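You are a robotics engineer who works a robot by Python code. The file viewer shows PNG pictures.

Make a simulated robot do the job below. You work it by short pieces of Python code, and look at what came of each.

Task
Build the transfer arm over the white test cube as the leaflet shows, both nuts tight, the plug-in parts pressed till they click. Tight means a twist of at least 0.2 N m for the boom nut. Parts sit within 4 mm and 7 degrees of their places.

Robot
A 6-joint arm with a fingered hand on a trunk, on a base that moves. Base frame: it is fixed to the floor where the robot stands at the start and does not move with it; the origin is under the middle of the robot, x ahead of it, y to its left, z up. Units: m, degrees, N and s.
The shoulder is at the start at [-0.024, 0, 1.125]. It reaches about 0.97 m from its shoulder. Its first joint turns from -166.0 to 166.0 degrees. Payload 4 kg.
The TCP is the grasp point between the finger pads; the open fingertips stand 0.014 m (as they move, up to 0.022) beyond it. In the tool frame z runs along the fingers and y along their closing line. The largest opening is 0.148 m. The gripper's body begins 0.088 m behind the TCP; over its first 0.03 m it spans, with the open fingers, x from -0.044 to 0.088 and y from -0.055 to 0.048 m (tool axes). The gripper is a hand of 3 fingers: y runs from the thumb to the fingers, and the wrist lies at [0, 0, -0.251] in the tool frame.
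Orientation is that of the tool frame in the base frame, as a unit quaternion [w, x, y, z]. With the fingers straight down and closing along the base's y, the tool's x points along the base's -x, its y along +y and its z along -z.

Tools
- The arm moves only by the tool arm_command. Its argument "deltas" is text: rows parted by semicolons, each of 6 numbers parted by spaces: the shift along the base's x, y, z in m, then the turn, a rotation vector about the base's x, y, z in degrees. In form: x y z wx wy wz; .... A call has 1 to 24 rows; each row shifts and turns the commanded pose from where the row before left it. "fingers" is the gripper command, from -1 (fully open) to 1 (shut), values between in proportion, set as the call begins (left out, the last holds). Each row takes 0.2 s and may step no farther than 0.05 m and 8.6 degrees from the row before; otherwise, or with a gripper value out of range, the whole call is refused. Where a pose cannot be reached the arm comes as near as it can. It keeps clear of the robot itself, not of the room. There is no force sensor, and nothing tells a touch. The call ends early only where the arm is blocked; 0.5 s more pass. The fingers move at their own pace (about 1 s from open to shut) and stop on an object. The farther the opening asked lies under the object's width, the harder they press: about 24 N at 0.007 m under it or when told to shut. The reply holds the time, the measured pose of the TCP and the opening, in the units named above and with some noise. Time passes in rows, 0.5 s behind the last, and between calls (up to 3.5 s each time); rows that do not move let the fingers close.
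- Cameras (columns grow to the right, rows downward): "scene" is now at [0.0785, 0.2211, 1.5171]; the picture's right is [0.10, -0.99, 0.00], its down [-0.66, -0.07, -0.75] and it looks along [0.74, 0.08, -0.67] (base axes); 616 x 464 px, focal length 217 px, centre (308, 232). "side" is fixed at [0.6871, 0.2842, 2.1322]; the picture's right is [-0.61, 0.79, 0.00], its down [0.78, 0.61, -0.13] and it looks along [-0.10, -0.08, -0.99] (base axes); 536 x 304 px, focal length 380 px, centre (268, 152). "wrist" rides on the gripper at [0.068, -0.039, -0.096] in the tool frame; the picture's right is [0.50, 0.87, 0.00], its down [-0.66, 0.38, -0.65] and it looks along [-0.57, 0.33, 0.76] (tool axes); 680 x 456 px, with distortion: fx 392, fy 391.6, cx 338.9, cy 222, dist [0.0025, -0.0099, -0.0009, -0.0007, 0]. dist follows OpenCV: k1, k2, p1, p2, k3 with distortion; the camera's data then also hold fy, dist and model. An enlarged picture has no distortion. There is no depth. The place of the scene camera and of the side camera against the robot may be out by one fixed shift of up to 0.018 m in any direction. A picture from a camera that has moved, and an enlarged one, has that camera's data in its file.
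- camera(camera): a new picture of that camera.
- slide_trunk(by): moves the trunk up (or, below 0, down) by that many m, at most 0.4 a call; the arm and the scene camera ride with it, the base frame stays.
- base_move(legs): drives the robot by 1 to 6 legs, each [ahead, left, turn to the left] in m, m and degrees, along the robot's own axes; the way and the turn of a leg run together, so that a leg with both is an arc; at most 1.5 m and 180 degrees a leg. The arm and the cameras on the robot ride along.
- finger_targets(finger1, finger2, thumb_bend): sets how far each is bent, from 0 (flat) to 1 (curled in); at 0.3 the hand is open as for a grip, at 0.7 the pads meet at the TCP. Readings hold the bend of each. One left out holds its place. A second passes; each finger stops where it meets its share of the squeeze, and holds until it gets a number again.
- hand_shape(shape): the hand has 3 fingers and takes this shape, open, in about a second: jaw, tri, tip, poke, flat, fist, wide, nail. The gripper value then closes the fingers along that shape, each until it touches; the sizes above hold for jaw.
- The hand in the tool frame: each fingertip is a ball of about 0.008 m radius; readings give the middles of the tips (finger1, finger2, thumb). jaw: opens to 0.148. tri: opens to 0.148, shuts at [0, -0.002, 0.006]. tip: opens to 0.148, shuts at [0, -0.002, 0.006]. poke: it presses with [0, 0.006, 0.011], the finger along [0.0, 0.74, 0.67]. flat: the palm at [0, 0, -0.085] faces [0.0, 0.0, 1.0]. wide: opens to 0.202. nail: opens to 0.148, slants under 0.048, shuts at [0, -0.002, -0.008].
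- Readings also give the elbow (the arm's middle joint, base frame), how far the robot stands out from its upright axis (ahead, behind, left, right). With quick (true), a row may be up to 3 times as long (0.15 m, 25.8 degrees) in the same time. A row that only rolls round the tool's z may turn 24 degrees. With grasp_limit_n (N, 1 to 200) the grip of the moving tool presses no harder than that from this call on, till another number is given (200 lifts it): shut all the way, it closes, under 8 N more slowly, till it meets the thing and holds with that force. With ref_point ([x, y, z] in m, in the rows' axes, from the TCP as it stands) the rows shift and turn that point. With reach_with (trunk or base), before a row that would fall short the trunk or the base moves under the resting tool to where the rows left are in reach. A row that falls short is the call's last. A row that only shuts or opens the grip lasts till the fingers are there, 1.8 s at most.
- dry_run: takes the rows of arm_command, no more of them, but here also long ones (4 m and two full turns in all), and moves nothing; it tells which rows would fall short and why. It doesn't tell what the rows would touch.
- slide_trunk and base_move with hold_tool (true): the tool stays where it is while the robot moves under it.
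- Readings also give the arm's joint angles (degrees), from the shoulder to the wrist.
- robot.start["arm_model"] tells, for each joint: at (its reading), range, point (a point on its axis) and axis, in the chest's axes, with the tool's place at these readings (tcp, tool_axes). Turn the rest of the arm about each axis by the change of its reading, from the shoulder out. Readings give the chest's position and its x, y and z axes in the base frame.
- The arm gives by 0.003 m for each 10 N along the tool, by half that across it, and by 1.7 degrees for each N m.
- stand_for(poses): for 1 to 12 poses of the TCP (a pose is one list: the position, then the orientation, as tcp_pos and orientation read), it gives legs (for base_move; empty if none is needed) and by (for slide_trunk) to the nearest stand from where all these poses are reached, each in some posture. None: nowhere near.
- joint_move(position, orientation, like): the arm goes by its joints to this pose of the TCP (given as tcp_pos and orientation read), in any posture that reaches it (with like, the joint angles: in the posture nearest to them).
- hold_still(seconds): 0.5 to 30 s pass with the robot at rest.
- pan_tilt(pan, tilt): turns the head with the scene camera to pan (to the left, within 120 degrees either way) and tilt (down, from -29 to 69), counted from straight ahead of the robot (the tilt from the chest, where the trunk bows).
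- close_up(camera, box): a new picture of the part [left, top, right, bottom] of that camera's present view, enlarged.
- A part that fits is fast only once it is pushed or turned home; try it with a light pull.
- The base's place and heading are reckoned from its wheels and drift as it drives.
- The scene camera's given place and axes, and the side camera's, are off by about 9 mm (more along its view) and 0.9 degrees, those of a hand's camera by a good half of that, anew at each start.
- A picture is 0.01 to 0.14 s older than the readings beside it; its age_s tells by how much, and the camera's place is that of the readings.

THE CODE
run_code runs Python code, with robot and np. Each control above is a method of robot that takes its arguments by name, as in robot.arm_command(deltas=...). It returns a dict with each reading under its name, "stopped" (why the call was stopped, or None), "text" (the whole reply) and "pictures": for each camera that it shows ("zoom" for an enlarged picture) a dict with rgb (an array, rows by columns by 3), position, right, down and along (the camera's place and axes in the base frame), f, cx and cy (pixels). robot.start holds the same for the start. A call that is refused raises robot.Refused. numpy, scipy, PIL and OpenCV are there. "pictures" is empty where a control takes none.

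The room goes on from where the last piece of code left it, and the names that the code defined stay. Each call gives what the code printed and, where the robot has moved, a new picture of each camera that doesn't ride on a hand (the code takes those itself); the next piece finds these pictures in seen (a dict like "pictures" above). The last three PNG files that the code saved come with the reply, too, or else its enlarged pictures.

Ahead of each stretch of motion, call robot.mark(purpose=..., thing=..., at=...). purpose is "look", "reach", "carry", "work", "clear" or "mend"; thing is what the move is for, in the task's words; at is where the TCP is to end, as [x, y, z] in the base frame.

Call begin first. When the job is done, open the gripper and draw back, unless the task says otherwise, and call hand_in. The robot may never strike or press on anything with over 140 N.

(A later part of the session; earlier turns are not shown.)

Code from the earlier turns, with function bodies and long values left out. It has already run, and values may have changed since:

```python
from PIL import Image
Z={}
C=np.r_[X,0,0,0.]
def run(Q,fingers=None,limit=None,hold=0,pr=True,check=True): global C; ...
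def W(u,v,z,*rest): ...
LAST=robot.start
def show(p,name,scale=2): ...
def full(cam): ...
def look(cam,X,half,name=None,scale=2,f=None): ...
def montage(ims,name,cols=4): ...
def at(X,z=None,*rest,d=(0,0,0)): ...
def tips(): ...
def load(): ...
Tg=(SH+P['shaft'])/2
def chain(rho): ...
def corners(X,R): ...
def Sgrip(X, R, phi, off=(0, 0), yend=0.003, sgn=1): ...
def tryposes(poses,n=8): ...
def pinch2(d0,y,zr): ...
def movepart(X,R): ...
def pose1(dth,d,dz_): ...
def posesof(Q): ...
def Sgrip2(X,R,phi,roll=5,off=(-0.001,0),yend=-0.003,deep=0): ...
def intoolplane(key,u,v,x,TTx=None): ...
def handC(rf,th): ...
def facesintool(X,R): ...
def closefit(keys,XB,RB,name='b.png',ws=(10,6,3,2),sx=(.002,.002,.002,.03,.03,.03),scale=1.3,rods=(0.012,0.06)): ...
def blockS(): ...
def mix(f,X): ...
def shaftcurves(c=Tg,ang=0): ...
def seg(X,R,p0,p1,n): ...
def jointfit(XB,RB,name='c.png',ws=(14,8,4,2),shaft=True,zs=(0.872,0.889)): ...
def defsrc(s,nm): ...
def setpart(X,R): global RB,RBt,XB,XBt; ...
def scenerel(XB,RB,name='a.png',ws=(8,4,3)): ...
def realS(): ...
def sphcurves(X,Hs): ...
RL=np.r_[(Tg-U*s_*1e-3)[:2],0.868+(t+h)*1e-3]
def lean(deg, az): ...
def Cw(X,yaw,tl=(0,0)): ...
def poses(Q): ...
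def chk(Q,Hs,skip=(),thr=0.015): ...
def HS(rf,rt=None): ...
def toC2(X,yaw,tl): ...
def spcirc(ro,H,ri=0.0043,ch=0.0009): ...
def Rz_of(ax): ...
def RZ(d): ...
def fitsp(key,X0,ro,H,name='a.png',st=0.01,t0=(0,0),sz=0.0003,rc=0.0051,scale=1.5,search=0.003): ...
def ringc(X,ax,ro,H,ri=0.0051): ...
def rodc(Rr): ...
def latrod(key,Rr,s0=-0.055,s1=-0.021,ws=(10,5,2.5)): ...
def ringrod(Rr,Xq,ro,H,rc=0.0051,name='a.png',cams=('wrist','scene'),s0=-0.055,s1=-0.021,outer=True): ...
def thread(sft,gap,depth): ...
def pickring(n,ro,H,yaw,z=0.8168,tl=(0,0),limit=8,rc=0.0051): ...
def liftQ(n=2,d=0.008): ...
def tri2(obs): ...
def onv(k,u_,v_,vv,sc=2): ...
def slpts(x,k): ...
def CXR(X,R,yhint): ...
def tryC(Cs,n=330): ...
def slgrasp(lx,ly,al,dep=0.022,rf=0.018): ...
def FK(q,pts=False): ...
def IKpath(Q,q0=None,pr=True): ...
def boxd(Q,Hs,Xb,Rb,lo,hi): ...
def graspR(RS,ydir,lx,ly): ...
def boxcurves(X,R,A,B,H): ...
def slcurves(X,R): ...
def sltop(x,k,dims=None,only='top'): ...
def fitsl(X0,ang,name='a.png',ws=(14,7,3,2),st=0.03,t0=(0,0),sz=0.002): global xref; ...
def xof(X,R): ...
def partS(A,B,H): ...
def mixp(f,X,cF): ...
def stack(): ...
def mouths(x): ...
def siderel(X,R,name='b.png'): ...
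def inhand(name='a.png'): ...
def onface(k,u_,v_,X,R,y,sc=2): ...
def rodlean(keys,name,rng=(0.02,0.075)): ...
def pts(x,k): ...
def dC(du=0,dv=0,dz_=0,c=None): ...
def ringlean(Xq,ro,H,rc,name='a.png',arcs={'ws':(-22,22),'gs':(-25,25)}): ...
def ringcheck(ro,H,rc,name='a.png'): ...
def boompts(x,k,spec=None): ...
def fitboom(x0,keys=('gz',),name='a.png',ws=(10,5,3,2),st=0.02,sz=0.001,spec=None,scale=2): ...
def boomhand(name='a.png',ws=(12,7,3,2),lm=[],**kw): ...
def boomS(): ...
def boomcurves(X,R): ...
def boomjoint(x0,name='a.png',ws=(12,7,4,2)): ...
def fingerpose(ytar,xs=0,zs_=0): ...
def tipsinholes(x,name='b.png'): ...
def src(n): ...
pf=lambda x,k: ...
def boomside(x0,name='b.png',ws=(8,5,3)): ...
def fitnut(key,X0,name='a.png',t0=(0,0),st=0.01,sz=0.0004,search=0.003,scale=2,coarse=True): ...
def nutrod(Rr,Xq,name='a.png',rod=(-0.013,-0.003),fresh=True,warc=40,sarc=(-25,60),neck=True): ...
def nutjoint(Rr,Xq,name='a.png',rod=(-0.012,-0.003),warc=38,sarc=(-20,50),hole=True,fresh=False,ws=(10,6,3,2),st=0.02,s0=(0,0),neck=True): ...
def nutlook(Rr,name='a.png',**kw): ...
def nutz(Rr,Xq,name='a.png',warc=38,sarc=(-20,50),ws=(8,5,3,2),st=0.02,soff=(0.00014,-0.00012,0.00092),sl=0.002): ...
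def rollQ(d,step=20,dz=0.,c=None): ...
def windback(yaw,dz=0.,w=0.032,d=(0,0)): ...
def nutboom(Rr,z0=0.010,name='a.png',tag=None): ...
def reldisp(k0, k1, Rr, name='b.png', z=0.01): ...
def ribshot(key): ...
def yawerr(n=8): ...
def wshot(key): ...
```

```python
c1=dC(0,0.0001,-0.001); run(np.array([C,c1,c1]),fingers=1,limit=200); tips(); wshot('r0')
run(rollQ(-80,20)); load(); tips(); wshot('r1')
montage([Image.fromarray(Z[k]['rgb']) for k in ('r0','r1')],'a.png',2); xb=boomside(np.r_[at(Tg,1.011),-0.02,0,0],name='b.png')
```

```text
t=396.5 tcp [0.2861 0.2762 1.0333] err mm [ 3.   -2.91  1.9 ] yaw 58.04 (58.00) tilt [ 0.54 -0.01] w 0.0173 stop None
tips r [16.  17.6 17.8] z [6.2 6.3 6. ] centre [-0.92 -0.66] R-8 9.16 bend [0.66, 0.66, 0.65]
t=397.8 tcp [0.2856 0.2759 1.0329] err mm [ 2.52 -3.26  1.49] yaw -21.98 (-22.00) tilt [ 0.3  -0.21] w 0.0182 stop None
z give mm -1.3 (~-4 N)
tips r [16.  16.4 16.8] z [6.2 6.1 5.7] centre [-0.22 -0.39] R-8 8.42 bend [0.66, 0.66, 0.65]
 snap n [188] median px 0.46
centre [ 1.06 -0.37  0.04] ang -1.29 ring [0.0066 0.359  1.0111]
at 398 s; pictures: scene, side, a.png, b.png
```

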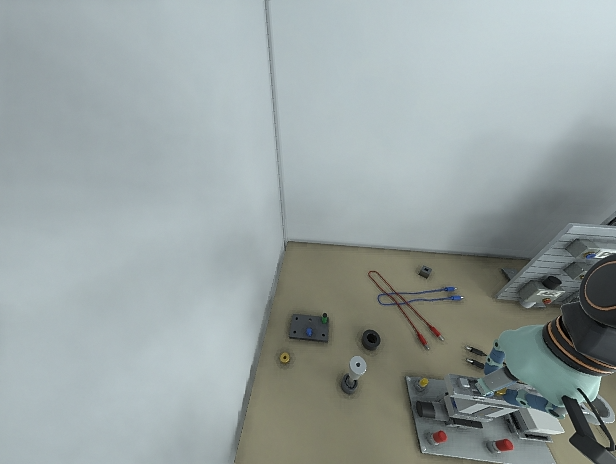

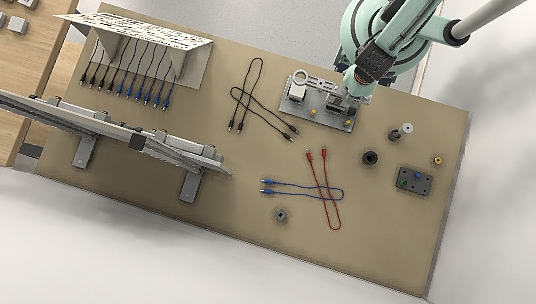

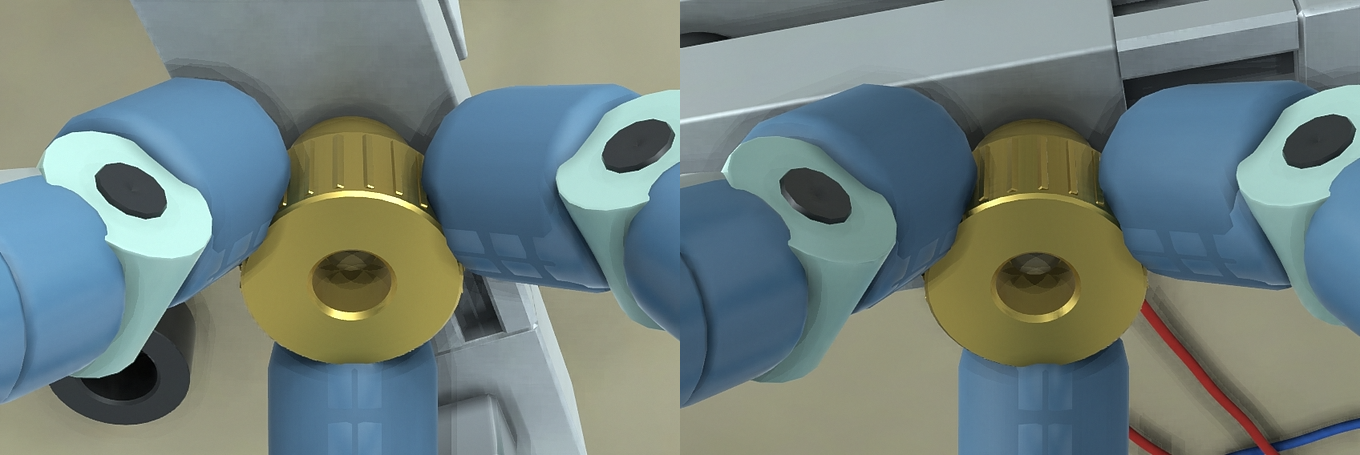

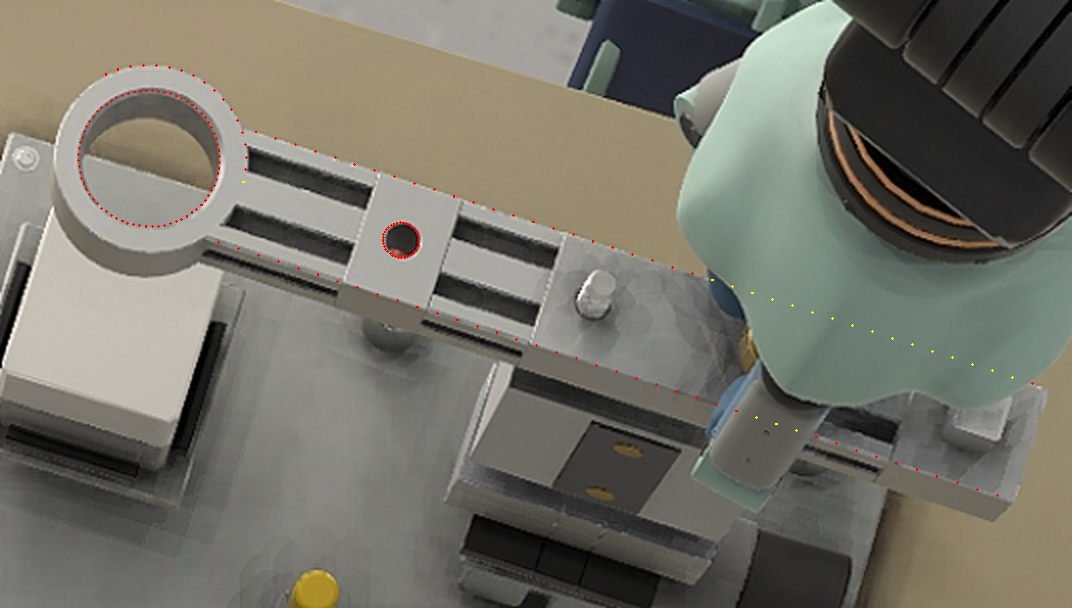

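```python
run(rollQ(-22,11)); load(); tips(); wshot('r2')
def ribs(keys,name='a.png'):
    montage([Image.fromarray(Z[k]['rgb']).crop((230,100,490,340)).resize((650,600),Image.LANCZOS) for k in keys],name,min(3,len(keys)))
ribs(['r0','r1','r2']); xb=boomside(np.r_[at(Tg,1.011),-0.02,0,0],name=None)
```

```text
t=399.0 tcp [0.2836 0.2765 1.0327] err mm [ 0.51 -2.63  1.26] yaw -43.78 (-44.00) tilt [ 0.1  -0.33] w 0.0182 stop None
z give mm -1.2 (~-4 N)
tips r [16.  16.2 16.8] z [6.2 5.9 5.7] centre [-0.06 -0.47] R-8 8.33 bend [0.66, 0.66, 0.65]
 snap n [189] median px 0.43
centre [ 0.81 -0.95  0.04] ang -1.36 ring [0.0063 0.3583 1.0111]
at 399 s; pictures: scene, side, a.png
```

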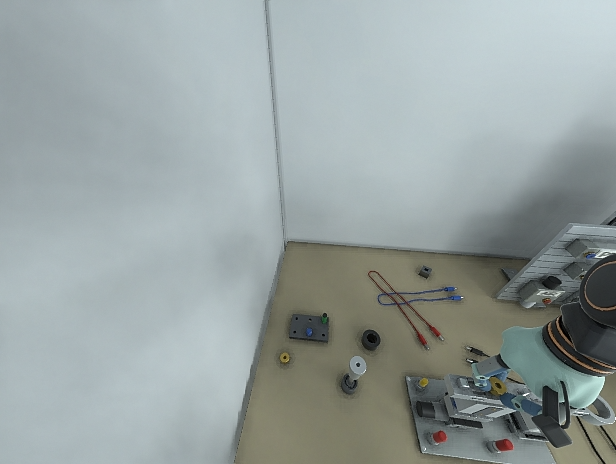

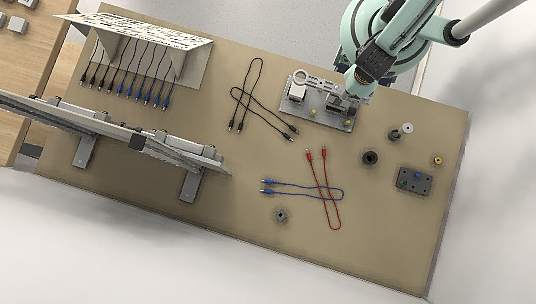

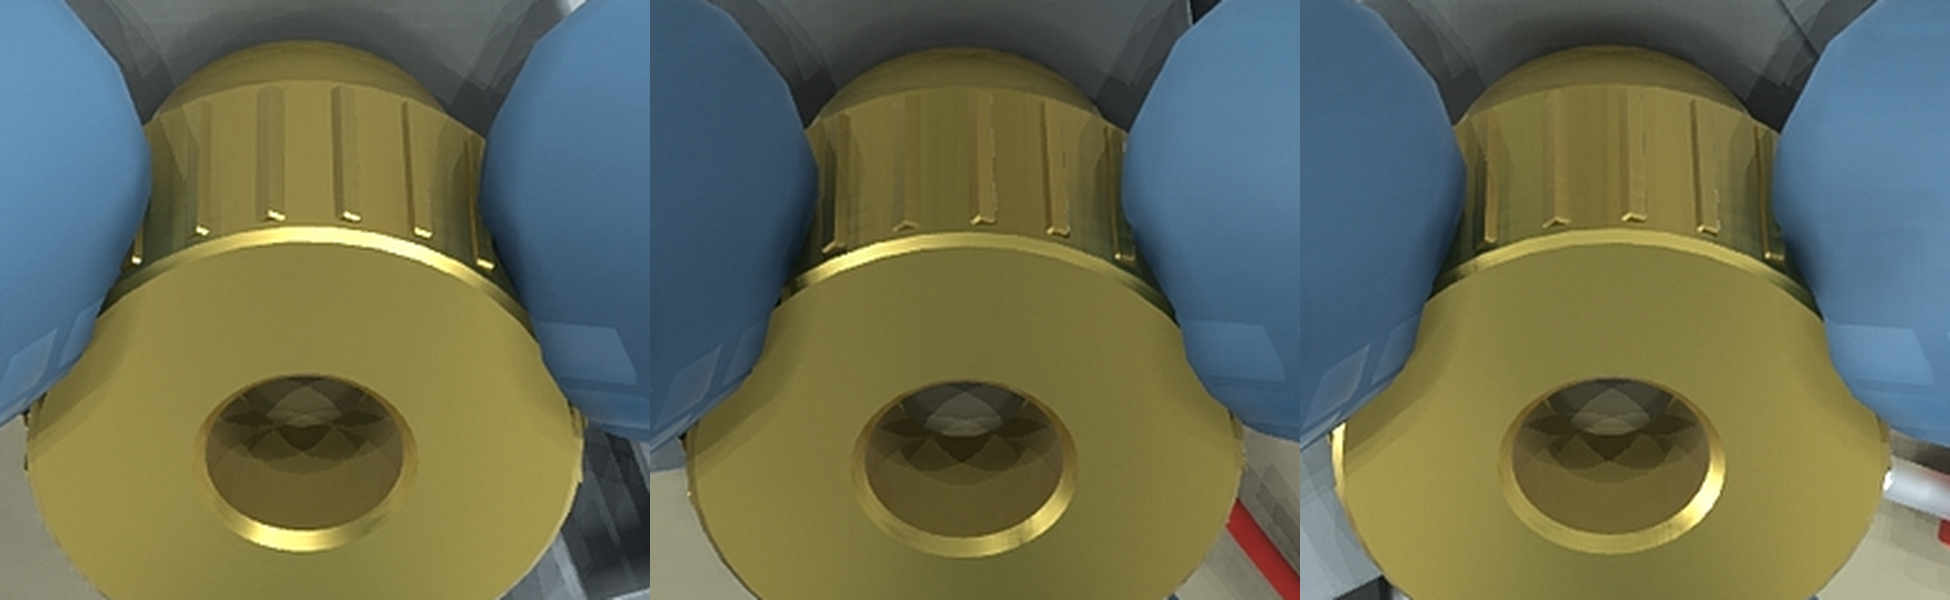

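```python
run(rollQ(-68,17)); load(); tips(); wshot('r3')
ribs(['r2','r3']); xb=boomside(np.r_[at(Tg,1.011),-0.02,0,0],name=None)
```

```text
t=400.2 tcp [0.2834 0.2771 1.0338] err mm [ 0.37 -2.01  2.38] yaw -111.82 (-112.00) tilt [-0.45 -0.06] w 0.0182 stop None
z give mm -0.8 (~-3 N)
tips r [16.  16.2 16.8] z [6.2 5.9 5.7] centre [-0.06 -0.47] R-8 8.33 bend [0.66, 0.66, 0.65]
 snap n [183] median px 0.55
centre [ 0.18 -0.68  0.05] ang -1.81 ring [0.0057 0.3574 1.0111]
at 400 s; pictures: scene, side, a.png
```

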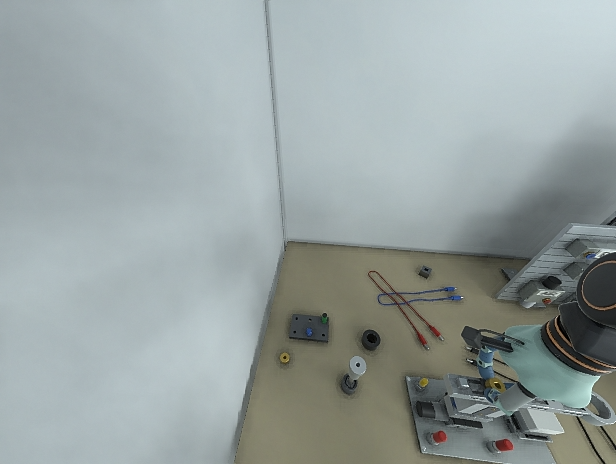

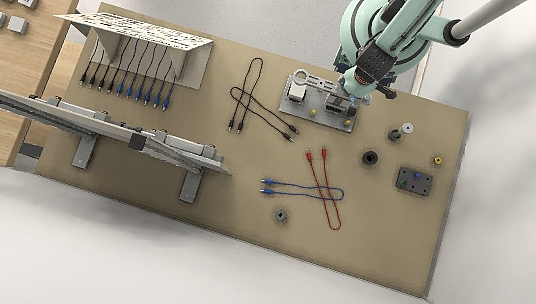

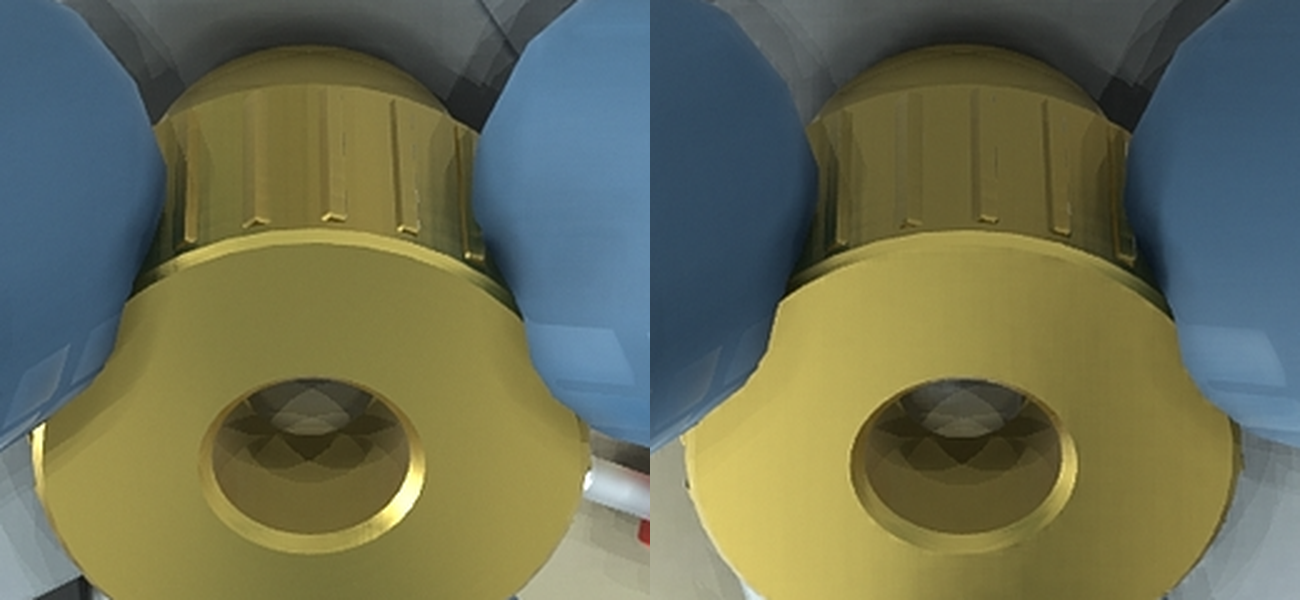

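```python
run(rollQ(-37,13)); load(); tips(); wshot('r4')
ribs(['r3','r4']); xb=boomside(np.r_[at(Tg,1.011),-0.03,0,0],name='b.png')
```

```text
t=401.3 tcp [0.2858 0.2752 1.0312] err mm [ 2.71 -3.97 -0.2 ] yaw -149.06 (-149.00) tilt [-0.32 -0.2 ] w 0.0182 stop None
z give mm -2.1 (~-7 N)
tips r [16.  16.2 16.8] z [6.2 5.9 5.7] centre [-0.06 -0.47] R-8 8.33 bend [0.66, 0.66, 0.65]
 snap n [193] median px 0.58
centre [ 0.56 -0.72  0.04] ang -2.29 ring [0.006  0.3563 1.0111]
at 401 s; pictures: scene, side, a.png, b.png
```

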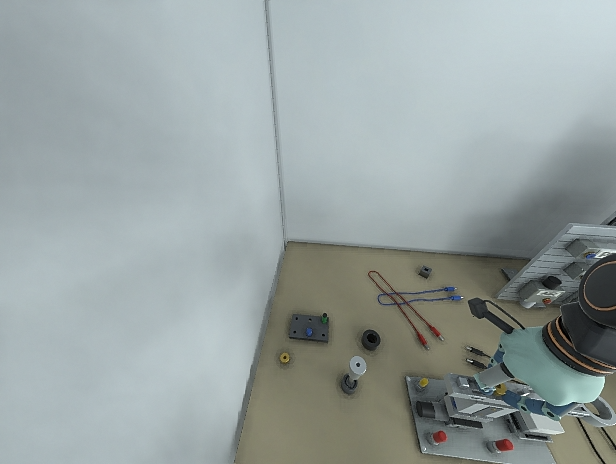

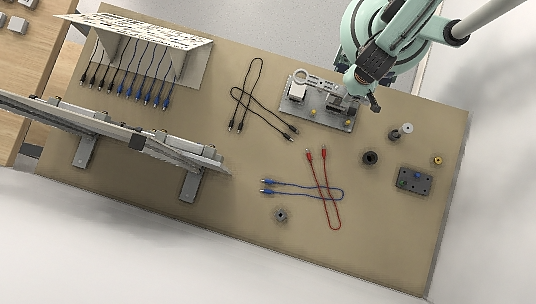

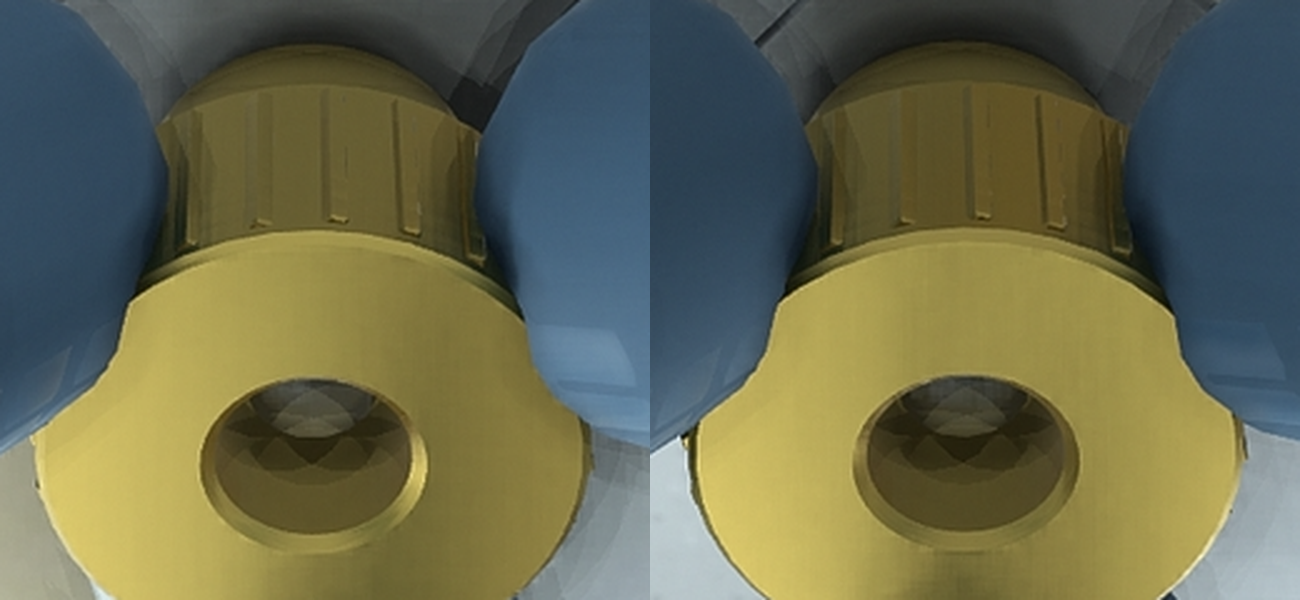

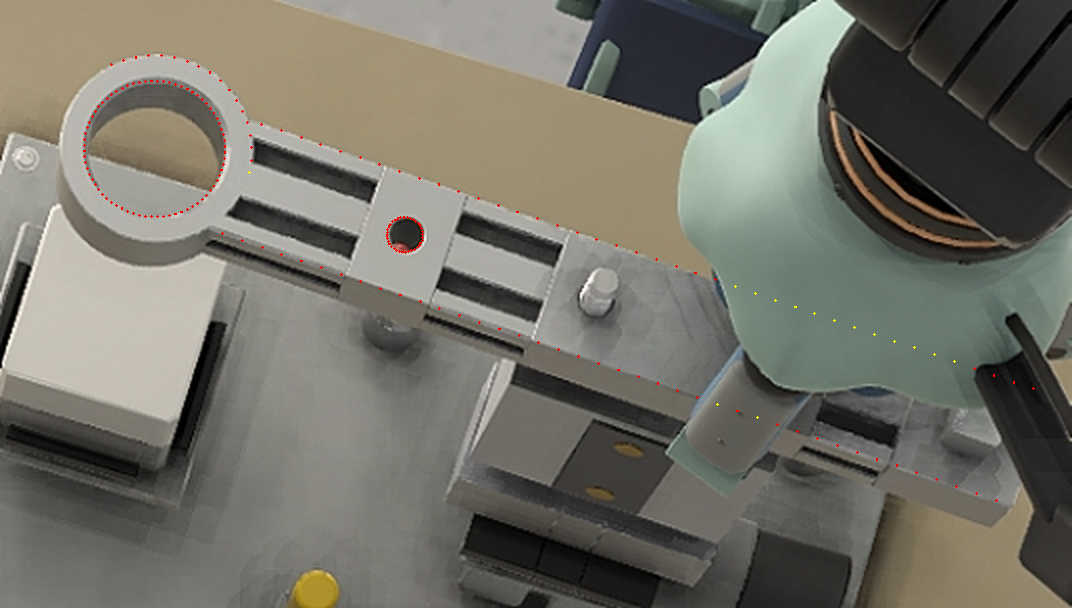

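```python
run(rollQ(-16,8)); load(); tips(); wshot('r5')
ribs(['r4','r5']); xb=boomside(xb,name='b.png')
```

```text
t=402.2 tcp [0.2844 0.2755 1.0332] err mm [ 1.32 -3.62  1.77] yaw -164.83 (-165.00) tilt [-0.44  0.09] w 0.0182 stop None
z give mm -0.7 (~-2 N)
tips r [16.  16.2 16.8] z [6.2 5.9 5.7] centre [-0.06 -0.47] R-8 8.33 bend [0.66, 0.66, 0.65]
 snap n [187] median px 0.52
centre [ 0.   -0.93  0.09] ang -2.83 ring [0.0054 0.3548 1.0112]
at 402 s; pictures: scene, side, a.png, b.png
```

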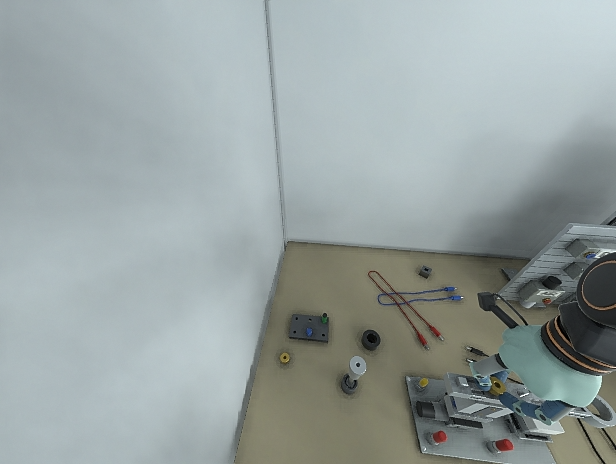

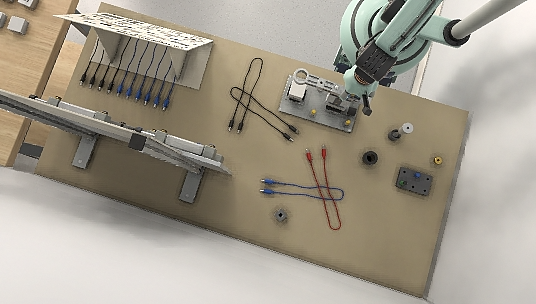

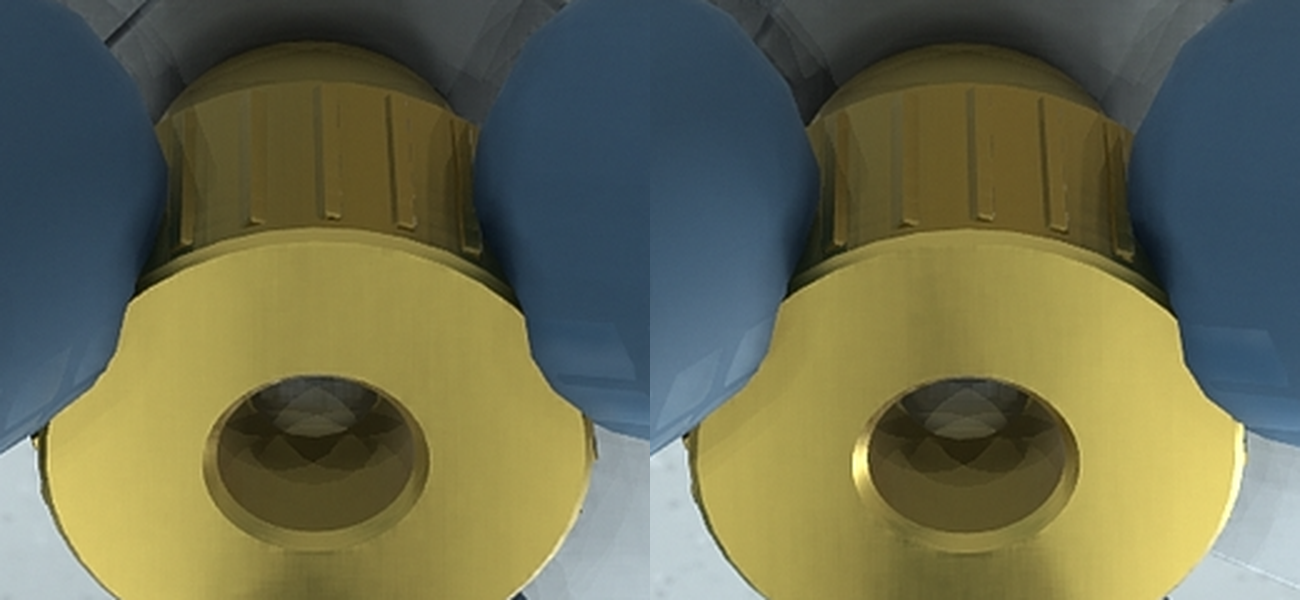

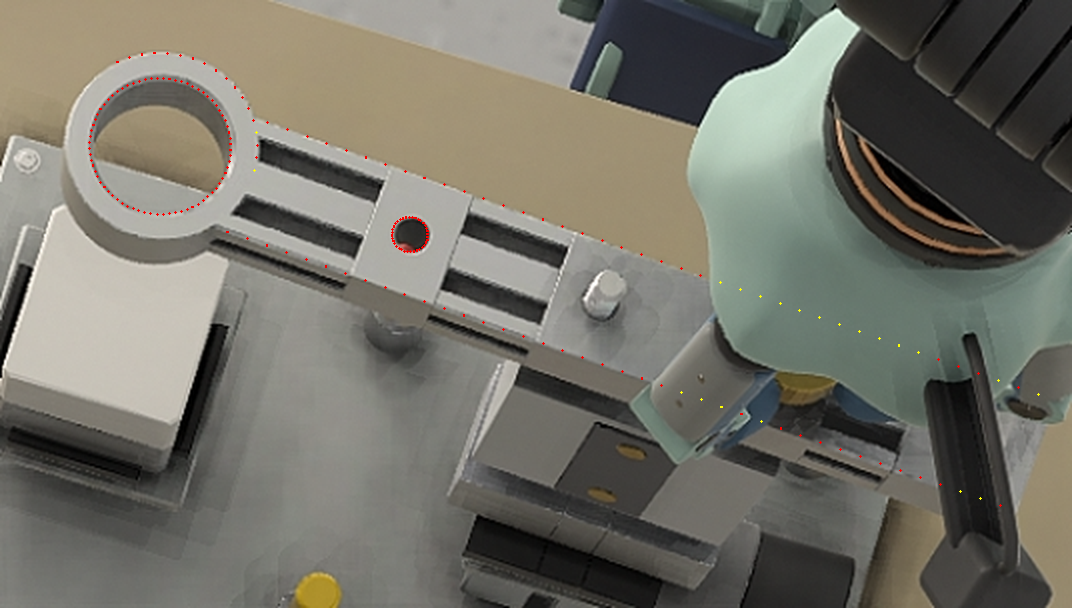

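```python
run(rollQ(-22,8)); load(); tips(); wshot('r6')
ribs(['r5','r6']); xb=boomside(xb,name='b.png')
```

```text
t=403.1 tcp [0.2839 0.2765 1.0331] err mm [ 0.83 -2.66  1.64] yaw -186.65 (-187.00) tilt [-0.39  0.14] w 0.0181 stop None
z give mm -0.7 (~-2 N)
tips r [16.2 16.  16.8] z [5.8 4.6 5.7] centre [ 0.12 -0.48] R-8 8.32 bend [0.66, 0.66, 0.65]
 snap n [190] median px 0.49
centre [ 0.3  -0.62  0.13] ang -3.24 ring [0.0056 0.3541 1.0114]
at 403 s; pictures: scene, side, a.png, b.png
```

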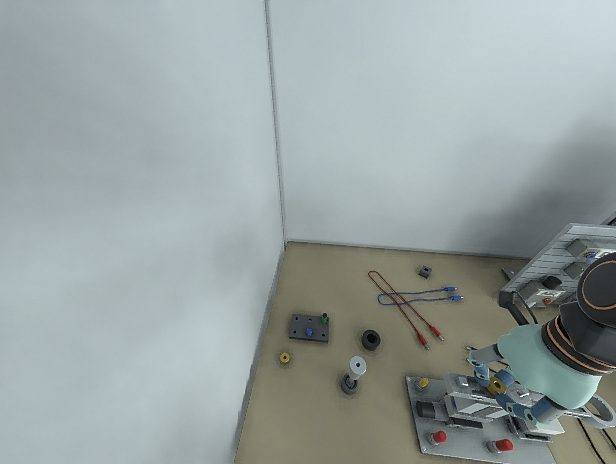

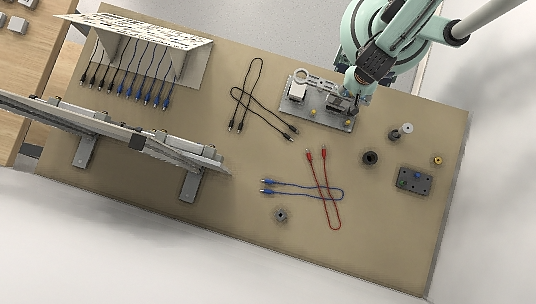

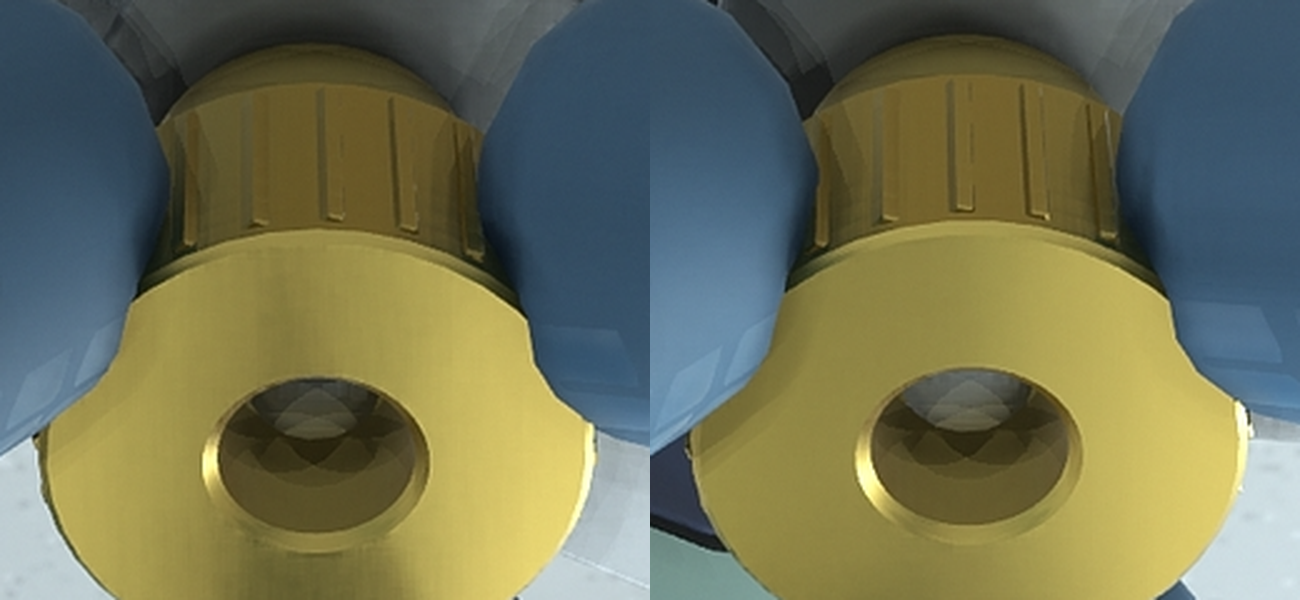

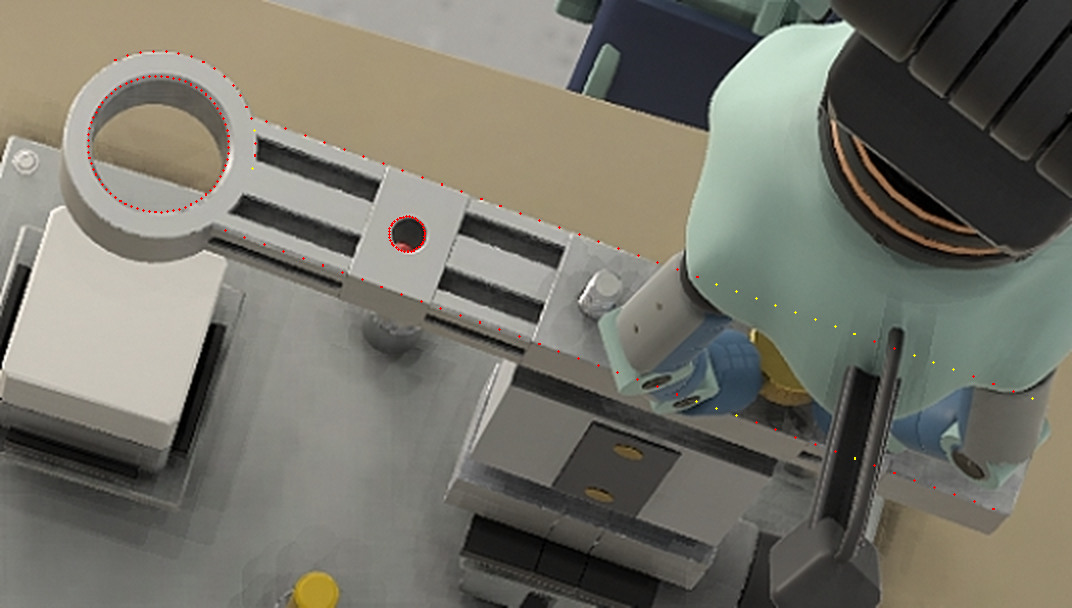

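```python
run(rollQ(-22,8)); load(); tips(); wshot('r7'); print(LAST['joint angles'])
ribs(['r5','r6','r7']); xb=boomside(xb,name='b.png')
```

```text
t=404.1 tcp [0.2846 0.2763 1.0336] err mm [ 1.52 -2.81  2.14] yaw -208.86 (-209.00) tilt [-0.2  0.2] w 0.0181 stop None
z give mm -0.3 (~-1 N)
tips r [17.1 14.6 16.8] z [5.5 5.1 5.7] centre [ 1.32 -0.74] R-8 8.1 bend [0.65, 0.67, 0.65]
[20.2, -19.0, 0.0, 134.5, 3.8, 55.6, 117.0]
 snap n [185] median px 0.41
centre [ 0.34 -0.22  0.16] ang -3.51 ring [0.0056 0.3538 1.0115]
at 404 s; pictures: scene, side, a.png, b.png
```

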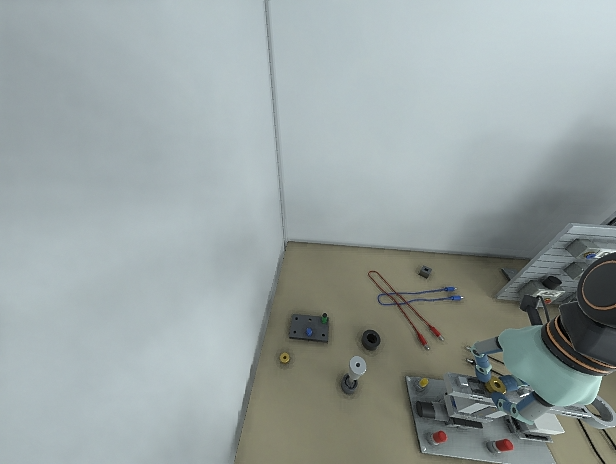

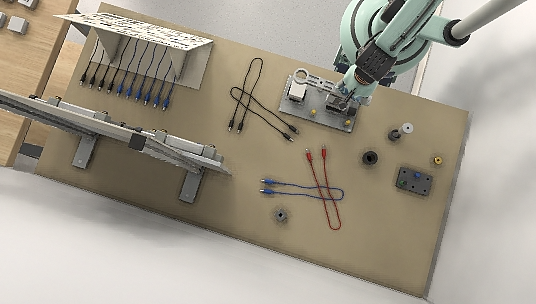

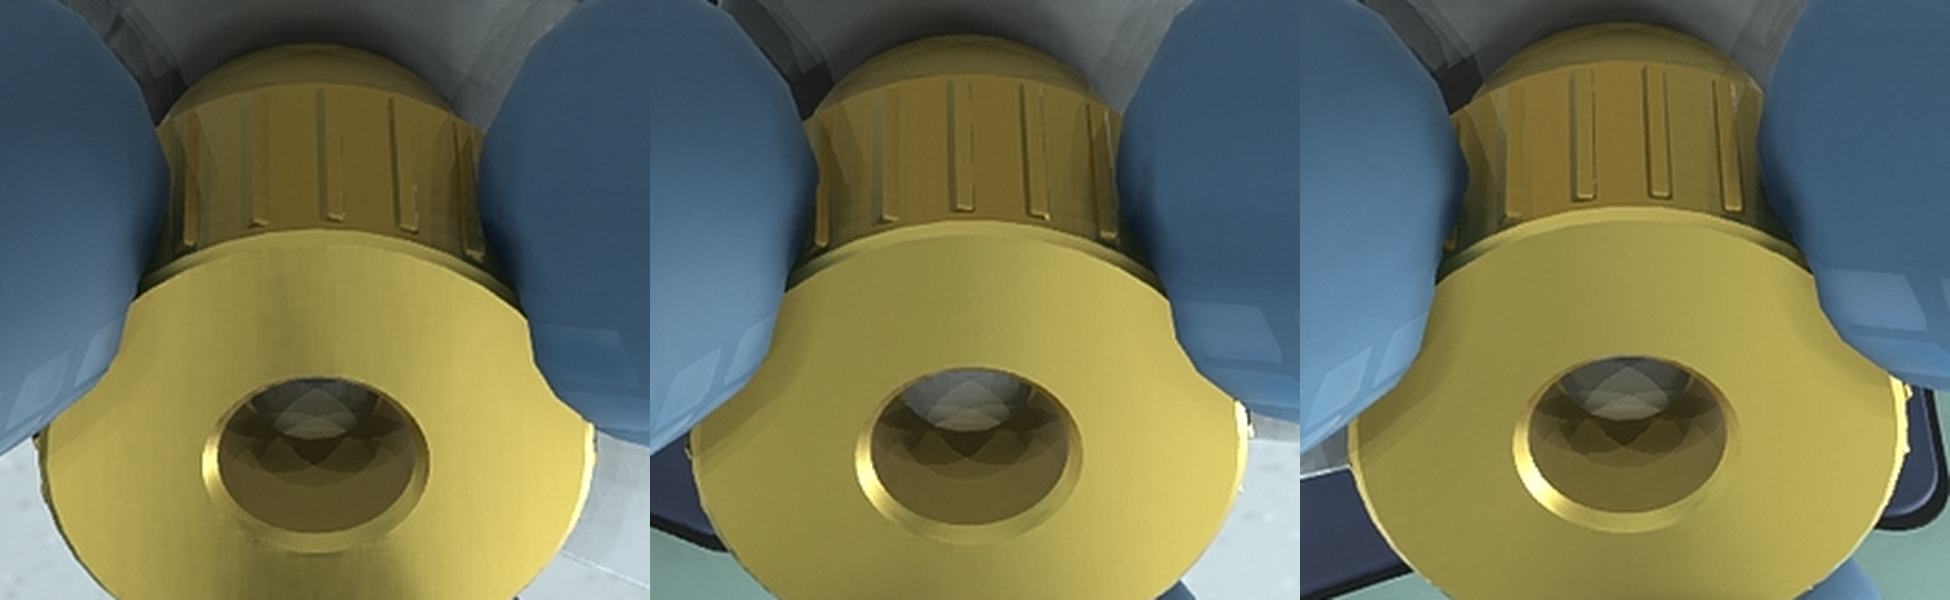

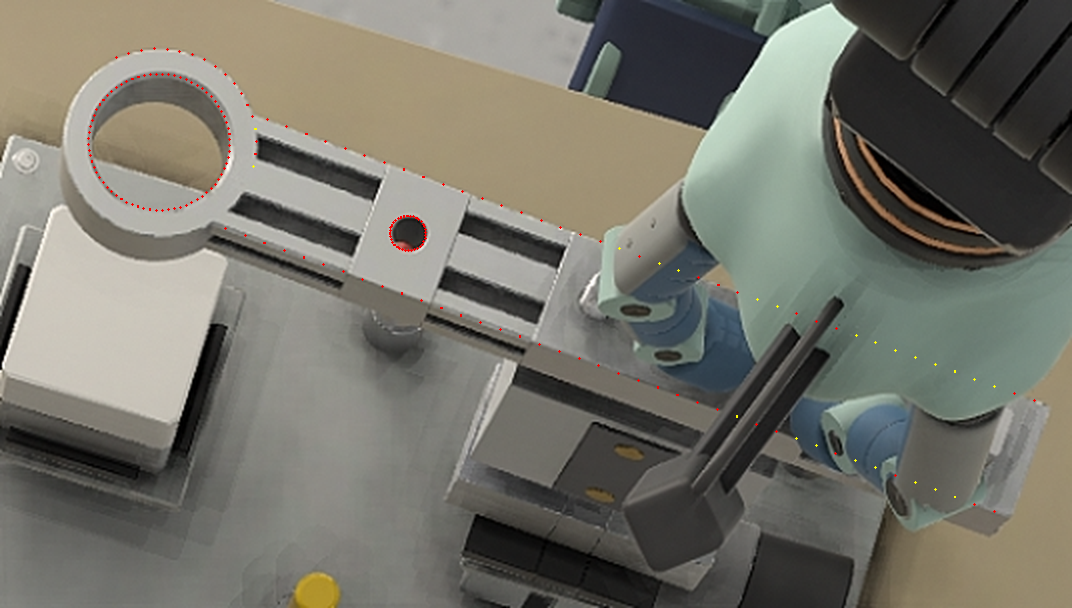

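```python
montage([Image.fromarray(Z[k]['rgb']) for k in ('r3','r7')],'a.png',2); Z['wf7']=full('wrist'); show('wf7','b.png'); Z['t']=look('scene',np.array(RL)+[0,0,0.01],0.04,'c.png',2); print(LAST['fingertips'])
```

```text
[[0.0162, 0.0054, 0.0055], [-0.0111, 0.0095, 0.0051], [0.0002, -0.0168, 0.0057]]
at 404 s; pictures: a.png, b.png, c.png
```

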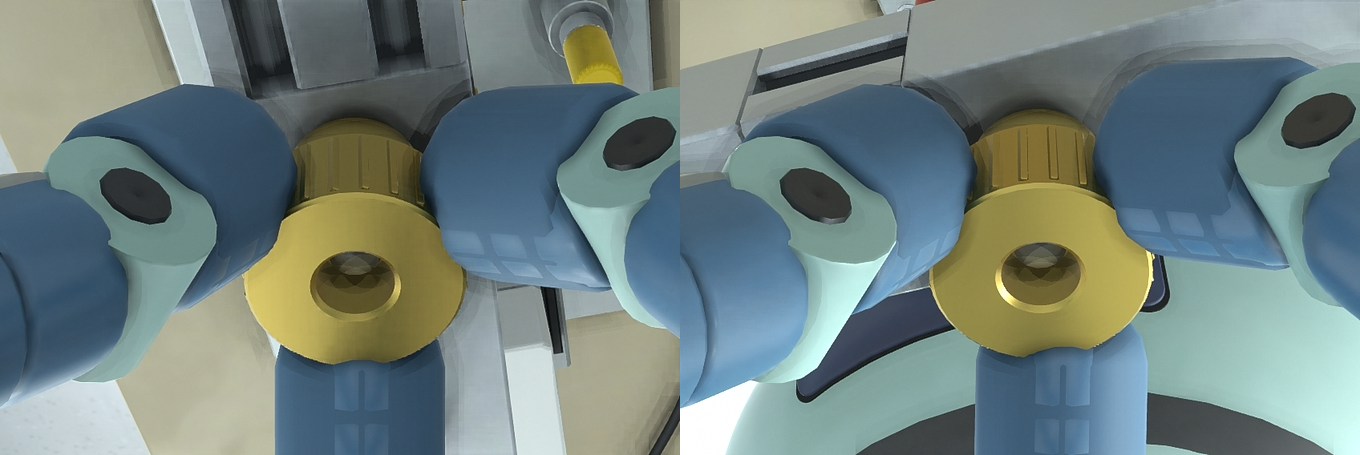

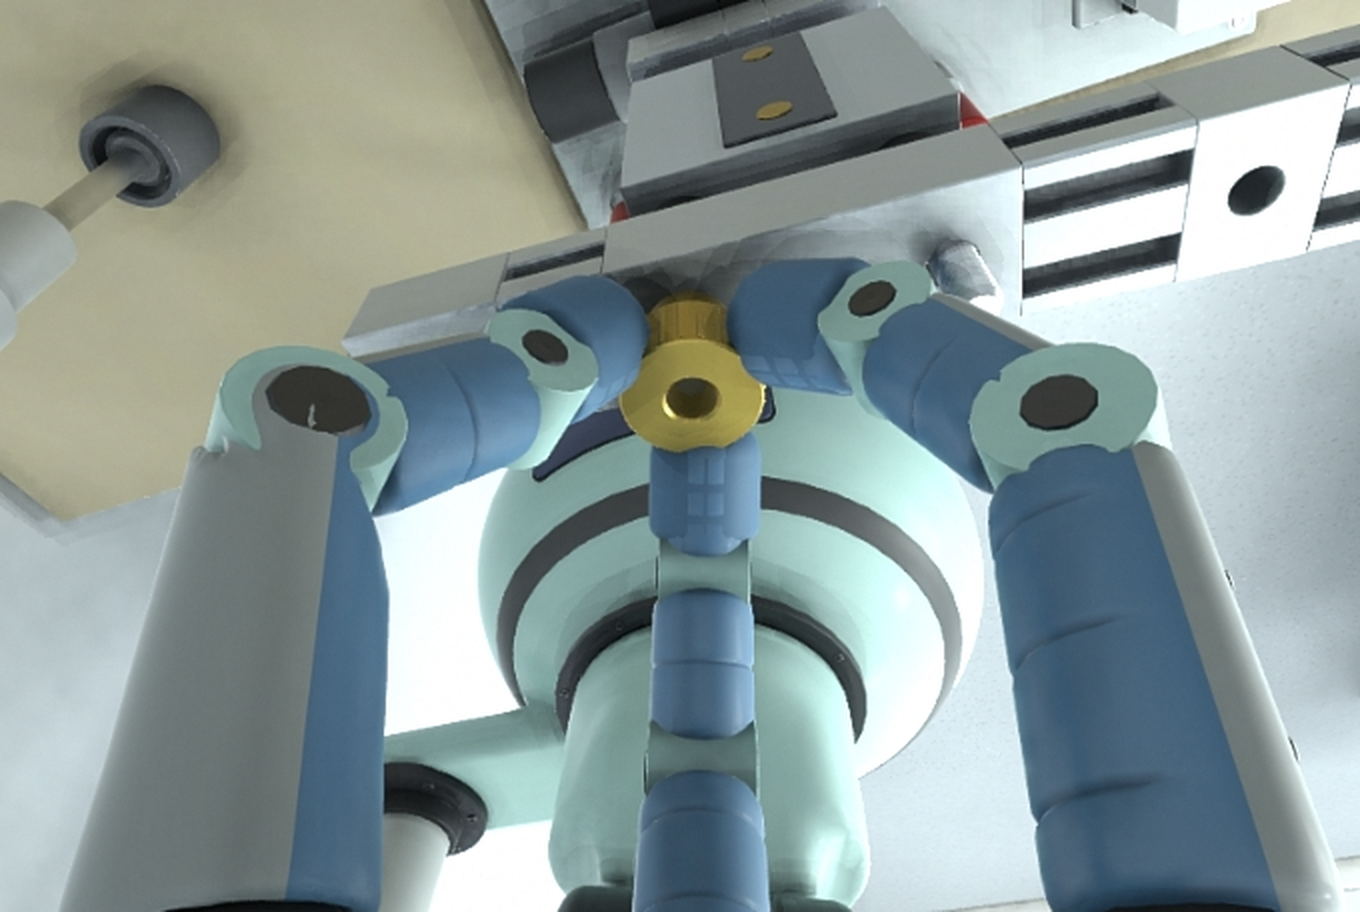

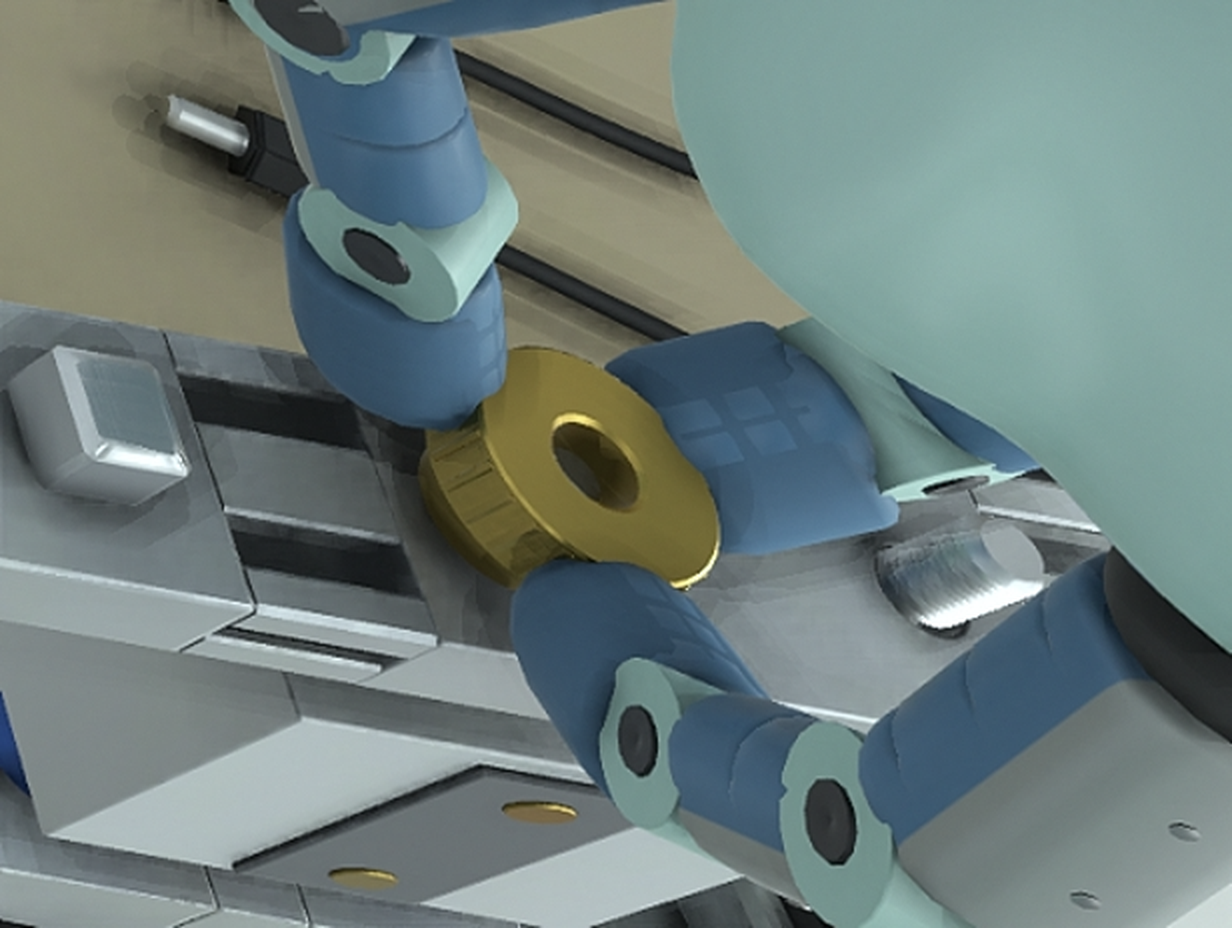

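```python
run(rollQ(-22,8)); load(); tips(); wshot('r8'); print(LAST['joint angles'],LAST['fingertips'])
ribs(['r6','r7','r8']); xb=boomside(xb,name='b.png'); montage([Image.fromarray(Z[k]['rgb']) for k in ('r7','r8')],'c.png',2)
```

```text
t=405.1 tcp [0.2834 0.2766 1.0341] err mm [ 0.38 -2.6   2.61] yaw -230.22 (-231.00) tilt [0.1  0.31] w 0.0182 stop None
z give mm -0.2 (~-1 N)
tips r [17.1 15.6 16.8] z [5.5 4.9 5.7] centre [ 0.78 -0.35] R-8 8.46 bend [0.66, 0.67, 0.65]
[20.3, -18.9, 0.0, 134.4, 4.1, 55.6, 138.1] [[0.0162, 0.0054, 0.0055], [-0.0121, 0.0099, 0.0049], [0.0002, -0.0168, 0.0057]]
 snap n [184] median px 0.52
centre [ 0.54 -0.1   0.21] ang -3.60 ring [0.0058 0.3537 1.0116]
at 405 s; pictures: scene, side, a.png, b.png, c.png
```

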